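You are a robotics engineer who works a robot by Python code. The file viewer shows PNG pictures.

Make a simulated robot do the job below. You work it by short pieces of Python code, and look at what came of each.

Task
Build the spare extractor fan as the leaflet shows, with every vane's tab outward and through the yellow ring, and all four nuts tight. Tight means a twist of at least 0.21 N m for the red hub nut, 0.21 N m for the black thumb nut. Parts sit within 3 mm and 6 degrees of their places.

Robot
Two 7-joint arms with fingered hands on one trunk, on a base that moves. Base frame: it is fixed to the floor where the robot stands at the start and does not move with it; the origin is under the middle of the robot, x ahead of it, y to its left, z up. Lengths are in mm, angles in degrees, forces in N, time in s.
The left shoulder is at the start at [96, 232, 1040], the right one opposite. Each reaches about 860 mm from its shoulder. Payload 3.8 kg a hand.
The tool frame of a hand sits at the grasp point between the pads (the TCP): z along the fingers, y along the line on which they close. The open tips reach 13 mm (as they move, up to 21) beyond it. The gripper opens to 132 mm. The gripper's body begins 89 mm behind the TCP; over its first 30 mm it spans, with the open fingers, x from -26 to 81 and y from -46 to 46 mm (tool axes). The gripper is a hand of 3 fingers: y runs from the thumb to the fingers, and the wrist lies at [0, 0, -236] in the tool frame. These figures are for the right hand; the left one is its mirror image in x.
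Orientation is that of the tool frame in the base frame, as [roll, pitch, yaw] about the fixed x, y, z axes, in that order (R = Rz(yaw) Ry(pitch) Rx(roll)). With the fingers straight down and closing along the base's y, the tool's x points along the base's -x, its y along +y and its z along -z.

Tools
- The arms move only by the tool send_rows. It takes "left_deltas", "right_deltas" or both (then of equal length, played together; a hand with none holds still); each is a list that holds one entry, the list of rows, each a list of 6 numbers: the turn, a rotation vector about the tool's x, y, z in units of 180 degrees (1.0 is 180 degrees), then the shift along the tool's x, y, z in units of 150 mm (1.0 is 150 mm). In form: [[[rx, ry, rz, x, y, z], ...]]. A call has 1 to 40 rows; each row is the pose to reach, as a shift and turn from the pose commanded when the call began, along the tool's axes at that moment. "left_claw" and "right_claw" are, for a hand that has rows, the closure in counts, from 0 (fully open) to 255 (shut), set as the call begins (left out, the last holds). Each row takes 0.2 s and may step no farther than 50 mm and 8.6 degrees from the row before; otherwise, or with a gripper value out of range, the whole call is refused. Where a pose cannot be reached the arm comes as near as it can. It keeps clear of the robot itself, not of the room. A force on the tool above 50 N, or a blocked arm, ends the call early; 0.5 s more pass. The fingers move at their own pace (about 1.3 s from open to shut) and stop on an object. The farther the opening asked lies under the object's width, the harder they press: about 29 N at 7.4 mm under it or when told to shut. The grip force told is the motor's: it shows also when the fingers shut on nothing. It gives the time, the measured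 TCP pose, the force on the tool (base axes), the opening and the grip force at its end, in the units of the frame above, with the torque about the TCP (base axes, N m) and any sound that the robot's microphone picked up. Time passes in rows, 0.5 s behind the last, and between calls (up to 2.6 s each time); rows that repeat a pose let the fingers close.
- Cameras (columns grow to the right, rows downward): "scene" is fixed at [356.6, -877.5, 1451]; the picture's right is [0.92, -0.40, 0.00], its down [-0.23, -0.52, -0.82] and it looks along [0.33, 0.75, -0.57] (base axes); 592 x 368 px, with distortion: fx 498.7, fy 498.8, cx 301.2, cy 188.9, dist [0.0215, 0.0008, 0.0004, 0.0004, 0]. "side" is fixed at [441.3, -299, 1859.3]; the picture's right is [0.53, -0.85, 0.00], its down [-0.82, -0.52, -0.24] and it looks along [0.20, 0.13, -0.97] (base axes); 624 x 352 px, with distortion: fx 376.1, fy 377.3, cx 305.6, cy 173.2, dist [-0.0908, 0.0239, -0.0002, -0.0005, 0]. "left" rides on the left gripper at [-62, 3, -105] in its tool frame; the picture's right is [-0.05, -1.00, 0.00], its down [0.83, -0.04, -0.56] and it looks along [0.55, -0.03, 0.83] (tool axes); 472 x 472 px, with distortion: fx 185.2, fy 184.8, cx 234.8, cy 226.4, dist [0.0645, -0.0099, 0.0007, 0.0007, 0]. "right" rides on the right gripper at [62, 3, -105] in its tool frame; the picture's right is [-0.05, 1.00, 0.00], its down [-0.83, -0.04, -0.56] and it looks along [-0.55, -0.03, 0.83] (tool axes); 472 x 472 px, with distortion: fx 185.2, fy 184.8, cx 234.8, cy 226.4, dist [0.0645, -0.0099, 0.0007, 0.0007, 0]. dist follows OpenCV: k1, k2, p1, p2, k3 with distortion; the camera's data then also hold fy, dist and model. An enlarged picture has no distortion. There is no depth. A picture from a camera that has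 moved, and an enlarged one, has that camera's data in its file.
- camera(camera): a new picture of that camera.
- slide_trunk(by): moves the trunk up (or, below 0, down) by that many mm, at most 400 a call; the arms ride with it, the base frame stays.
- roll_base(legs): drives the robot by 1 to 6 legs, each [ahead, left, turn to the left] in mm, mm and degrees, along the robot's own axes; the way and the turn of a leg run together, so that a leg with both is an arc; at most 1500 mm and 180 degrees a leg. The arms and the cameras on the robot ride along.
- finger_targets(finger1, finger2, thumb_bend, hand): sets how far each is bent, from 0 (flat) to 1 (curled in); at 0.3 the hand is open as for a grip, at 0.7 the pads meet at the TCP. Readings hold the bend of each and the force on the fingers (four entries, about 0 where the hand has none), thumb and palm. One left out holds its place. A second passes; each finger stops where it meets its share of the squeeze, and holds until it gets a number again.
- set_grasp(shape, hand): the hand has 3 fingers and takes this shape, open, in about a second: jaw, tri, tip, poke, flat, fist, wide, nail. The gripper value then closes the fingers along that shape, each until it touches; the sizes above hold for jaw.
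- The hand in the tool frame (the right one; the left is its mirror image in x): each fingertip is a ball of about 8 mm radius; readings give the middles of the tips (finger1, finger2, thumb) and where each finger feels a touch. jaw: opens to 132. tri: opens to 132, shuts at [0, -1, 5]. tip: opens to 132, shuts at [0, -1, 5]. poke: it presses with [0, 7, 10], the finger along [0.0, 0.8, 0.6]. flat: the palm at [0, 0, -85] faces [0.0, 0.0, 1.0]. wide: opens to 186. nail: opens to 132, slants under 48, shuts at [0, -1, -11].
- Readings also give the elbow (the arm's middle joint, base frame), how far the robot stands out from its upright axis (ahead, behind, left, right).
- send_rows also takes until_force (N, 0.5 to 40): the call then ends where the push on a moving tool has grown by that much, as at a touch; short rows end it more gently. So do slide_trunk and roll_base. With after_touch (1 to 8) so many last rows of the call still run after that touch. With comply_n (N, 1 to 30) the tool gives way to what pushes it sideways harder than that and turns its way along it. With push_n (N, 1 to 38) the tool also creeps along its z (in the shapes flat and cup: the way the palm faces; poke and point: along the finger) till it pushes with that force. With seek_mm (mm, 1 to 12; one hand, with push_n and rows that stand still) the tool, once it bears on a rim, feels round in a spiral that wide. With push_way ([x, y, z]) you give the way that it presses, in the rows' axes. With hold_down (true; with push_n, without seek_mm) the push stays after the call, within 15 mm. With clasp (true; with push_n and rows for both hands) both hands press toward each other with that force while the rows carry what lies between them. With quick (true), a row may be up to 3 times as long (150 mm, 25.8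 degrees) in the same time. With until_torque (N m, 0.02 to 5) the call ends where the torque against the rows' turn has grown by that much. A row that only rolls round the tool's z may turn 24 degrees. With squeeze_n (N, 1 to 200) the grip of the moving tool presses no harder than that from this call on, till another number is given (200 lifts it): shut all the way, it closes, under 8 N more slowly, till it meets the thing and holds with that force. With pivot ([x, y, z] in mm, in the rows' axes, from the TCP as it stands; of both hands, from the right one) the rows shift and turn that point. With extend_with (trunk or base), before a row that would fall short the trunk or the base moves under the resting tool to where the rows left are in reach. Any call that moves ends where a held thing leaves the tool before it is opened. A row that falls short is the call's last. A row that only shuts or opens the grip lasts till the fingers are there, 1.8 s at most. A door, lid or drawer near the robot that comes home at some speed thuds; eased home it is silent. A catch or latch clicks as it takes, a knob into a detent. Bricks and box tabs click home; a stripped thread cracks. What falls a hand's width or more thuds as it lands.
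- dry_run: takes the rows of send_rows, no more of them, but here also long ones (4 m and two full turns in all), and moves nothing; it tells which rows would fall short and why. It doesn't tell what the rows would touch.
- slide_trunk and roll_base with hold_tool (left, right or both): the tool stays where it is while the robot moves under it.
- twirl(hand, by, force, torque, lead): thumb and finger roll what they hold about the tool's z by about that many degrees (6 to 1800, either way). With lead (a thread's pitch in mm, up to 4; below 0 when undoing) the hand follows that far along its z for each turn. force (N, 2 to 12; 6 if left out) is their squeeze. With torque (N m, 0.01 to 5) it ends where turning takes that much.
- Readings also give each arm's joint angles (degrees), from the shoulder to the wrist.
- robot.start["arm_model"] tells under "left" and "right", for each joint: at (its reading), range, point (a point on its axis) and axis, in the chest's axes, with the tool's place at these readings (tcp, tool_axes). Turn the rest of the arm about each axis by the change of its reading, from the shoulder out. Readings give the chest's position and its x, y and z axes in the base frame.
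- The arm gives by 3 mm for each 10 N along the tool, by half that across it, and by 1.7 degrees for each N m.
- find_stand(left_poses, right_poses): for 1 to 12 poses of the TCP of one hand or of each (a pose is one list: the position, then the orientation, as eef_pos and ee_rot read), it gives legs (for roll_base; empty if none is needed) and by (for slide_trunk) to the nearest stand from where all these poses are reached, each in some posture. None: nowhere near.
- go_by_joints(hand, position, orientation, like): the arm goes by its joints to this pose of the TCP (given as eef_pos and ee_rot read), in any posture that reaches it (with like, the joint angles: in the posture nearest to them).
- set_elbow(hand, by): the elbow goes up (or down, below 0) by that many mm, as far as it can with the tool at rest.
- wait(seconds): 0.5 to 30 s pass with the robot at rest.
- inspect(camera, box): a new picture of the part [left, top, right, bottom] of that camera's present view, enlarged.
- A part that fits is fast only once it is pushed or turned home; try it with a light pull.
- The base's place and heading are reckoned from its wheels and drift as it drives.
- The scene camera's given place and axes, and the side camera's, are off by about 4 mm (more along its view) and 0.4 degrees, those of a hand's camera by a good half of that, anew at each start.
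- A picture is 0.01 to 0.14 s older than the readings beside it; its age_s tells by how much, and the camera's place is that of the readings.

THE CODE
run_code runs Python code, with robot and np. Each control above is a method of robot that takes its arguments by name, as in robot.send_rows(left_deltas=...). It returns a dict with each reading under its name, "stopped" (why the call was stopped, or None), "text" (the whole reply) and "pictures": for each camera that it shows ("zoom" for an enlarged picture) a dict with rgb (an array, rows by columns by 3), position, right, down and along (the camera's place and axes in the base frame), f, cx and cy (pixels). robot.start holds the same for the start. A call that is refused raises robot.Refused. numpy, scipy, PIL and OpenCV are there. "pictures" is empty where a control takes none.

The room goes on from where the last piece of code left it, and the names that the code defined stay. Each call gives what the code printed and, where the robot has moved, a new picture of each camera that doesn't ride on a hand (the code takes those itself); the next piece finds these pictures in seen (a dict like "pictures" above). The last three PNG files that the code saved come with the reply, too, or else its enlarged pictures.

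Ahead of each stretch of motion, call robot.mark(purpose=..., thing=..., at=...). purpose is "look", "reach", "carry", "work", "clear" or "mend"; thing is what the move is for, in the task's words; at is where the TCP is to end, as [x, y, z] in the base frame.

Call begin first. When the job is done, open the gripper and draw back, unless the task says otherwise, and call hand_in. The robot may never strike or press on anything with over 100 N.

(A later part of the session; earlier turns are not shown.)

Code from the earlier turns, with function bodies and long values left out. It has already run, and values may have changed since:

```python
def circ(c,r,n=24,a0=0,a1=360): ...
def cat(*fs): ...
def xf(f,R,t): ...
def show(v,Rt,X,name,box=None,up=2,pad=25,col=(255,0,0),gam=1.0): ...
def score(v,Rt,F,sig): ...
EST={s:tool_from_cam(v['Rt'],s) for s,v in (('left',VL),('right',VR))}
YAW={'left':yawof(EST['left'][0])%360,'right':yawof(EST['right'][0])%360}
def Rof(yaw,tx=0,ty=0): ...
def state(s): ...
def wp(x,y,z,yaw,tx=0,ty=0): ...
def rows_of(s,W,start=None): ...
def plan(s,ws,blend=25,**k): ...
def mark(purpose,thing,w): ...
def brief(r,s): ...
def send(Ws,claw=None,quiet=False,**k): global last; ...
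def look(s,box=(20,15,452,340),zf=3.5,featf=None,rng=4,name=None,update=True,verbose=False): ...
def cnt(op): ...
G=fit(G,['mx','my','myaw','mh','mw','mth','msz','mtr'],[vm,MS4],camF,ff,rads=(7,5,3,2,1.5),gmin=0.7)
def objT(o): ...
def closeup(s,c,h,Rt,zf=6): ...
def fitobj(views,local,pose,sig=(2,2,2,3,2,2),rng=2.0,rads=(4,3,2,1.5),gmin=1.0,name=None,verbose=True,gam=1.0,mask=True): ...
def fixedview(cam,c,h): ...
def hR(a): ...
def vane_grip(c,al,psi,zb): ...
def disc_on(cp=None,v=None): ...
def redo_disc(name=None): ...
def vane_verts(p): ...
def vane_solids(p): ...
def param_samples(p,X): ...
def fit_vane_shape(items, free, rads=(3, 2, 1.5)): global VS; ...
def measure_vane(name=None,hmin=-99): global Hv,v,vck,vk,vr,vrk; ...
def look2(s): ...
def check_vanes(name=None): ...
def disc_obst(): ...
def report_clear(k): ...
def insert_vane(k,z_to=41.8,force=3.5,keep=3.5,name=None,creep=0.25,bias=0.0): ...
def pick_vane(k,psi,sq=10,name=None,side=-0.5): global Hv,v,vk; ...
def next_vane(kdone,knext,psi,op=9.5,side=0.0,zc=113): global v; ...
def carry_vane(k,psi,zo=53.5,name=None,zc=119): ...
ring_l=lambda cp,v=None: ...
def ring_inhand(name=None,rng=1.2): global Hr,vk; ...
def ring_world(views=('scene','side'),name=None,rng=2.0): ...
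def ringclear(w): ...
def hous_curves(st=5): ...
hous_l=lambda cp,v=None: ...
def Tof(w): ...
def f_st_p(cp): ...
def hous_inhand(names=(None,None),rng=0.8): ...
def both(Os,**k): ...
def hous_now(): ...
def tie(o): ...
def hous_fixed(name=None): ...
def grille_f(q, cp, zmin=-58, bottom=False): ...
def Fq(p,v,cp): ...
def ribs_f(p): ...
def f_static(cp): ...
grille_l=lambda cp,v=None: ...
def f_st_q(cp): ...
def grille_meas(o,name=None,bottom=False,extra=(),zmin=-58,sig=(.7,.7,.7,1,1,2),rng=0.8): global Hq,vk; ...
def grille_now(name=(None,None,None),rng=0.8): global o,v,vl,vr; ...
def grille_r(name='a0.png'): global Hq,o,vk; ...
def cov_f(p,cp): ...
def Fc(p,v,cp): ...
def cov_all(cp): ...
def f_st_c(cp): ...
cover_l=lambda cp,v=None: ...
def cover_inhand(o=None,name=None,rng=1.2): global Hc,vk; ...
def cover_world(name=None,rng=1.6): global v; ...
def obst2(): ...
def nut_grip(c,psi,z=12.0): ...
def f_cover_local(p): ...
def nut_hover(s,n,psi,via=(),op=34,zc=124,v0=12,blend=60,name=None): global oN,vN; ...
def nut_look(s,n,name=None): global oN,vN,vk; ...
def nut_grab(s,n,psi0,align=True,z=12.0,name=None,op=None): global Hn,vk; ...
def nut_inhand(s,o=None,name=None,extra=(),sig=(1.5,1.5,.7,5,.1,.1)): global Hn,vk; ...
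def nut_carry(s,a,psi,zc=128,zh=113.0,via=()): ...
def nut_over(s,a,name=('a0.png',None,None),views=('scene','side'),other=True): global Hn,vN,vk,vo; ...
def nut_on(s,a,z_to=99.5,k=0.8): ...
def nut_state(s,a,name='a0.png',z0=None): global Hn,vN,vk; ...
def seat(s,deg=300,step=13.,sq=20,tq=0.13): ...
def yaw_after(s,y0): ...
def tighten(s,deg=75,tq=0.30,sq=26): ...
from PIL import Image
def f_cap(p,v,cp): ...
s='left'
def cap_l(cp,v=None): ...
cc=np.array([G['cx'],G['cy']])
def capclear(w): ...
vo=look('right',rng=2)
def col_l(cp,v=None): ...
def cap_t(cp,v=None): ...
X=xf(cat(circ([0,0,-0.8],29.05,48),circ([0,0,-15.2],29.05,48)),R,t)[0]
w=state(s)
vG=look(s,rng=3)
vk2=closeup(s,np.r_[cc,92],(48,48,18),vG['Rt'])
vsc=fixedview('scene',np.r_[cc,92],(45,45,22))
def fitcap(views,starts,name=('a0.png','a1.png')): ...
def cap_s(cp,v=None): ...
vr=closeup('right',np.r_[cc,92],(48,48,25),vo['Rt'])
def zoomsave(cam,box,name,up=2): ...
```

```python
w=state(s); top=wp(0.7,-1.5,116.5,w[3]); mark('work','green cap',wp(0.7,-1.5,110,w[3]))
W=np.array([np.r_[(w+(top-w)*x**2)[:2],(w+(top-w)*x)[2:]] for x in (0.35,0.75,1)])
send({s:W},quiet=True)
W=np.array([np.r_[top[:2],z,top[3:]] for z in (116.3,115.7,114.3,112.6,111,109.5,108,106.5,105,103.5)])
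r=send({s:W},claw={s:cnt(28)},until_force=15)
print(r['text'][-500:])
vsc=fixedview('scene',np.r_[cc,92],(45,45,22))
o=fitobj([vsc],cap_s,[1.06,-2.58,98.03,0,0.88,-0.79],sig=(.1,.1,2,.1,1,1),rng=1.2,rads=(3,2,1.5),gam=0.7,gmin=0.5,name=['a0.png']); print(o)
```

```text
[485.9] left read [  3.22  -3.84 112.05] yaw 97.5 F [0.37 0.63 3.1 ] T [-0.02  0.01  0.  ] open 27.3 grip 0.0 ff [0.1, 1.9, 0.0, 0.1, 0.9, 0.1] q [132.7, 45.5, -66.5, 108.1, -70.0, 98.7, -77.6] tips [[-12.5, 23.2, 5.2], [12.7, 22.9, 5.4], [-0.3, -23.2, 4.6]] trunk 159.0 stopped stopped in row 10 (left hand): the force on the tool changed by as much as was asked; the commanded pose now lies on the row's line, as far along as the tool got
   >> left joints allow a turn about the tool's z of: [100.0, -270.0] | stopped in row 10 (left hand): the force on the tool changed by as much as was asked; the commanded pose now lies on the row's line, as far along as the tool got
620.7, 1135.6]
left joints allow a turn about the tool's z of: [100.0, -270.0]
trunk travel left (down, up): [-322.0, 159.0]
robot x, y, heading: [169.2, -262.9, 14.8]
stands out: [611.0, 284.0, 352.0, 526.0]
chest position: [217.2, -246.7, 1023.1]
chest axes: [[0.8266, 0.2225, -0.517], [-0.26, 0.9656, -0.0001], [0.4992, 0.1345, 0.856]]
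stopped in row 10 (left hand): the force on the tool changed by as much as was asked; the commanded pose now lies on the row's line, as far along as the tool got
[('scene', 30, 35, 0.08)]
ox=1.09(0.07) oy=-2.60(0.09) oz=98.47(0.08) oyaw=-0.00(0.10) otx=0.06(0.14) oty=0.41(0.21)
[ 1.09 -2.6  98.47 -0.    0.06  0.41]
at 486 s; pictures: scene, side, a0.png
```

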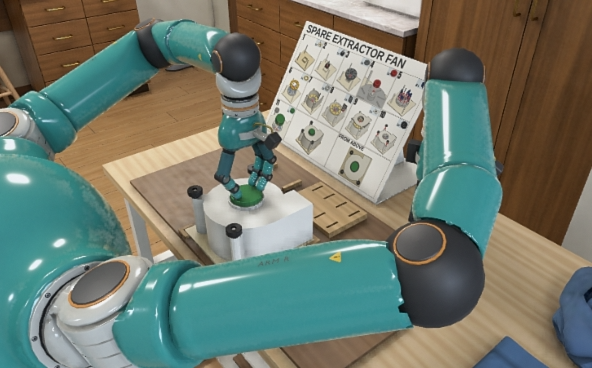

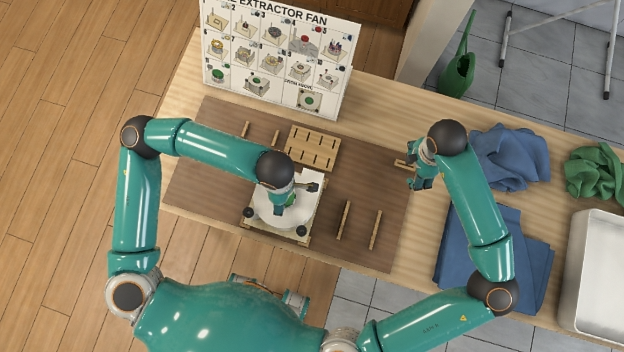

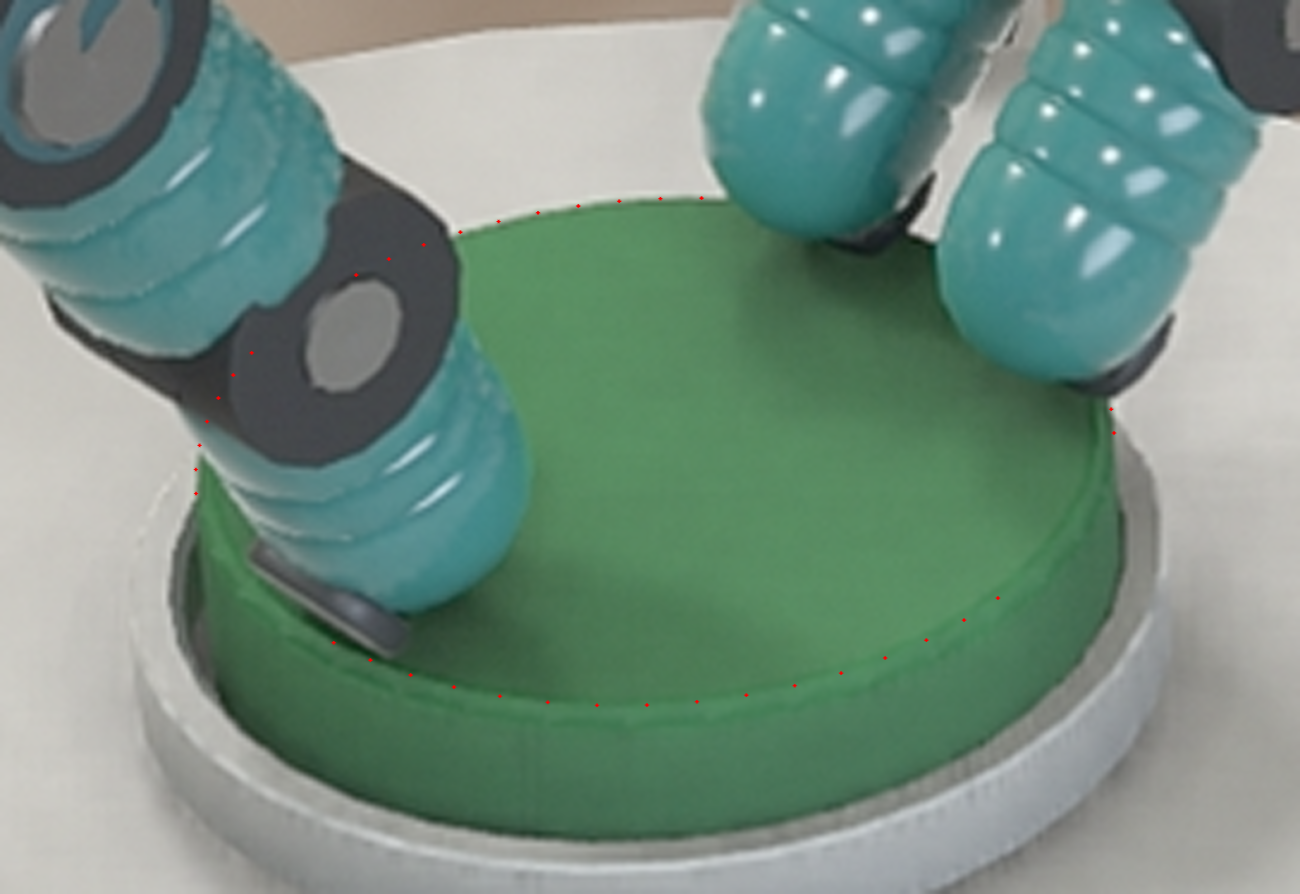

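```python
w=state(s); end=wp(-10,250,215,135); mark('clear','green cap',end)
W=plan(s,[np.r_[w[:2],175,w[3],0,0],end],blend=35,v0=8,v1=3,acc=9); print(np.round(W[:,:4]))
wr=state('right'); rows_r=[[0.]*6]*len(W)
last=robot.send_rows(left_deltas=[rows_of('left',W)],right_deltas=[rows_r],left_claw=0,right_claw=0)
EST['left']=(Rof(*W[-1][3:]),W[-1][:3].copy()); YAW['left']=W[-1][3]; brief(last,'left'); brief(last,'right')
```

```text
[[  3.  -4. 124.  98.]
 [  3.  -4. 145.  98.]
 [  3.   7. 171.  99.]
 [  1.  41. 182. 104.]
 [ -1.  77. 188. 110.]
 [ -3. 114. 194. 115.]
 [ -5. 151. 199. 120.]
 [ -7. 184. 205. 125.]
 [ -8. 211. 209. 129.]
 [ -9. 231. 212. 132.]
 [-10. 244. 214. 134.]
 [-10. 250. 215. 135.]]
[488.8] left read [-12.26 250.79 215.15] yaw 134.9 F [ 0.77 -0.62 -0.1 ] T [ 0.01 -0.01  0.  ] open 131.9 grip 0.0 ff [0.0, 0.1, 0.0, 0.0, 0.0, 0.0] q [137.9, 88.7, -63.4, 113.8, -54.8, 113.0, -70.0] tips [[-12.3, 74.1, 5.1], [12.2, 74.0, 4.2], [0.2, -75.4, 4.1]] trunk 159.0 stopped None
   >> left joints allow a turn about the tool's z of: [100.0, -250.0] | right joints allow a turn about the tool's z of: [160.0, -190.0]
[488.8] right read [ 148.37 -290.27  135.85] yaw -63.4 F [-0.24  0.27  0.1 ] T [-0.01 -0.02  0.04] open 131.5 grip 0.0 ff [0.0, 0.0, 0.0, 0.0, 0.1, 0.1] q [132.9, 79.3, -80.4, 89.0, -72.1, 101.8, 14.4] tips [[11.7, 73.6, 4.9], [-12.2, 74.2, 4.4], [0.1, -74.8, 3.5]] trunk 159.0 stopped None
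   >> left joints allow a turn about the tool's z of: [100.0, -250.0] | right joints allow a turn about the tool's z of: [160.0, -190.0]
at 489 s; pictures: scene, side
```

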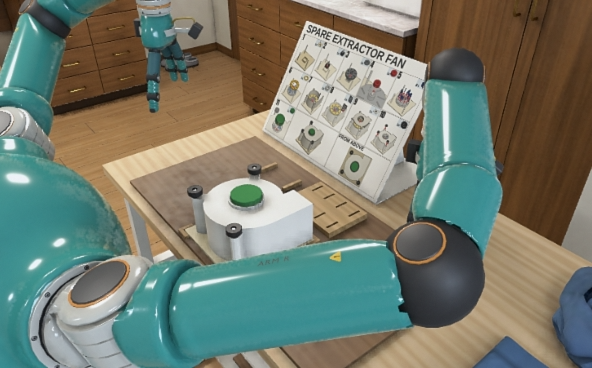

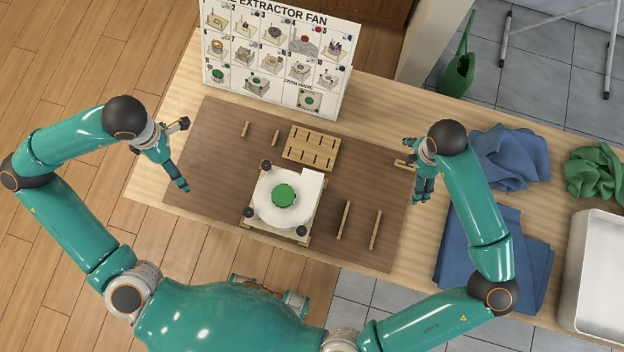

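```python
zoomsave('scene',[175,150,325,262],'a0.png'); zoomsave('side',[232,150,335,252],'a1.png')
vr=closeup('right',np.array([0,0,45.]),(105,105,60),vo['Rt']); im=vr['img']; im=im if im.dtype==np.uint8 else np.clip(im,0,255).astype(np.uint8)
Image.fromarray(im[::-1,::-1].copy()).save('a2.png')
vsd=fixedview('side',np.r_[cc,92],(45,45,22))
a=fitobj([vsd],lambda cp,v=None:circ([0,0,6.8],G['cco'],40),[cc[0],cc[1],82.47,0,0,0],sig=(1.5,1.5,.05,.1,.05,.05),rng=1.6,verbose=False)
b=fitobj([vsd],cap_s,[0.8,-1.5,98.3,0,0,0],sig=(1.5,1.5,.05,.1,.05,.05),rng=1.6,verbose=False,gmin=0.5); print(a,b,b[:2]-a[:2])
```

```text
[-0.43 -1.72 82.47  0.    0.    0.  ] [ 1.36 -2.02 98.3  -0.   -0.01  0.01] [ 1.79 -0.3 ]
at 489 s; pictures: a0.png, a1.png, a2.png
```

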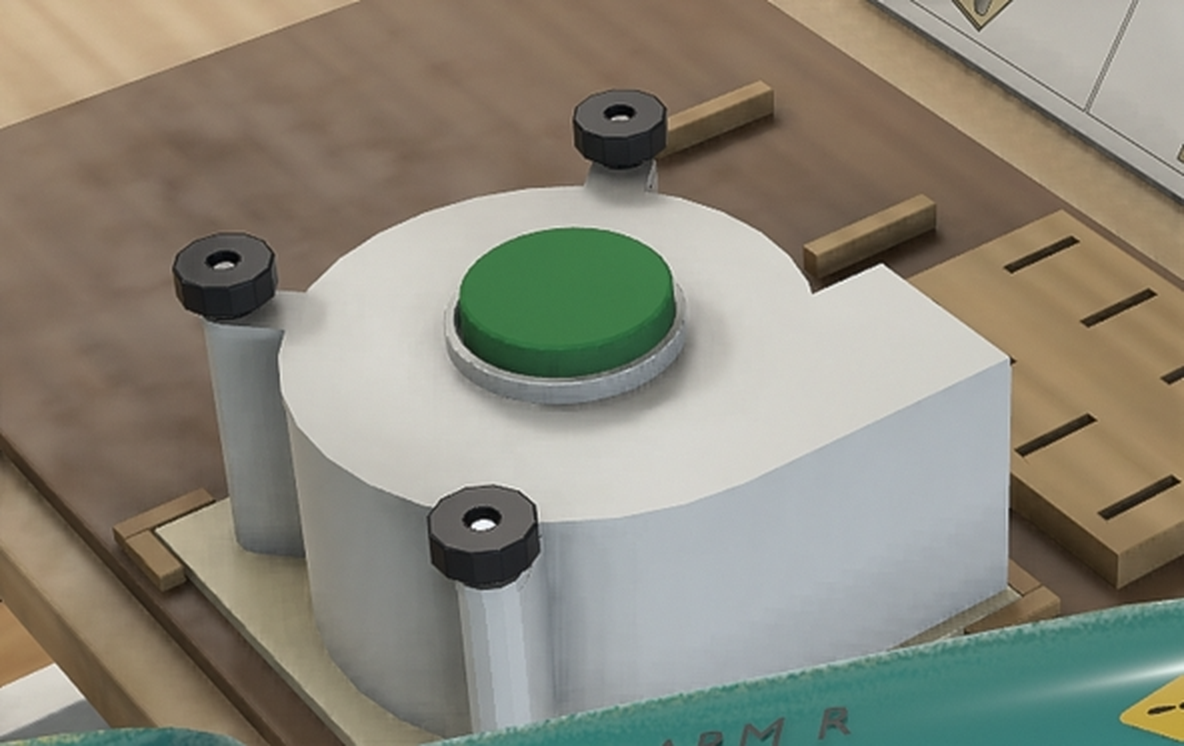

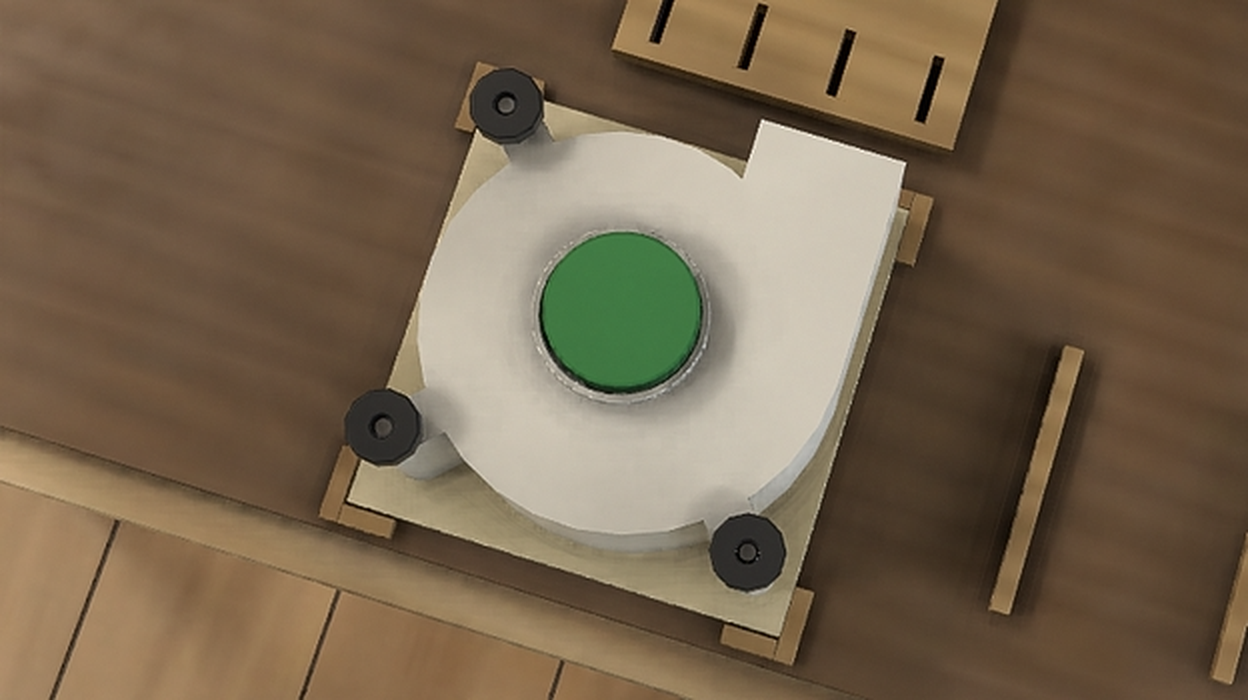

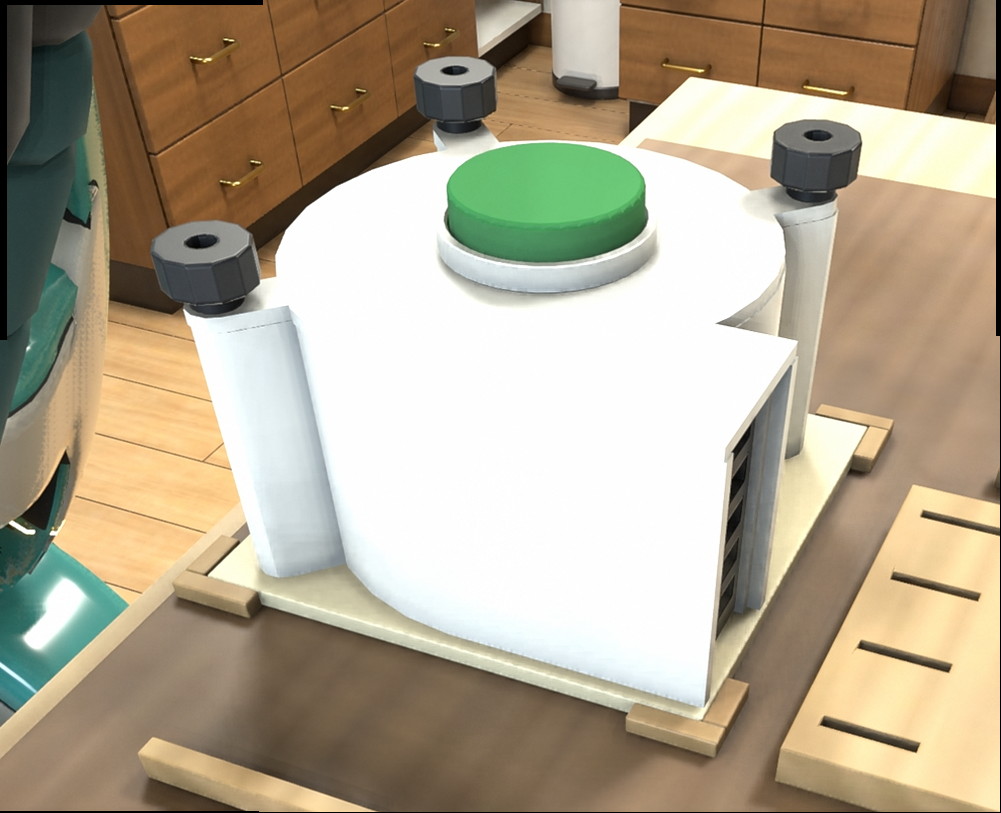

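Request:
hand_in()

```text
Handed in.
```

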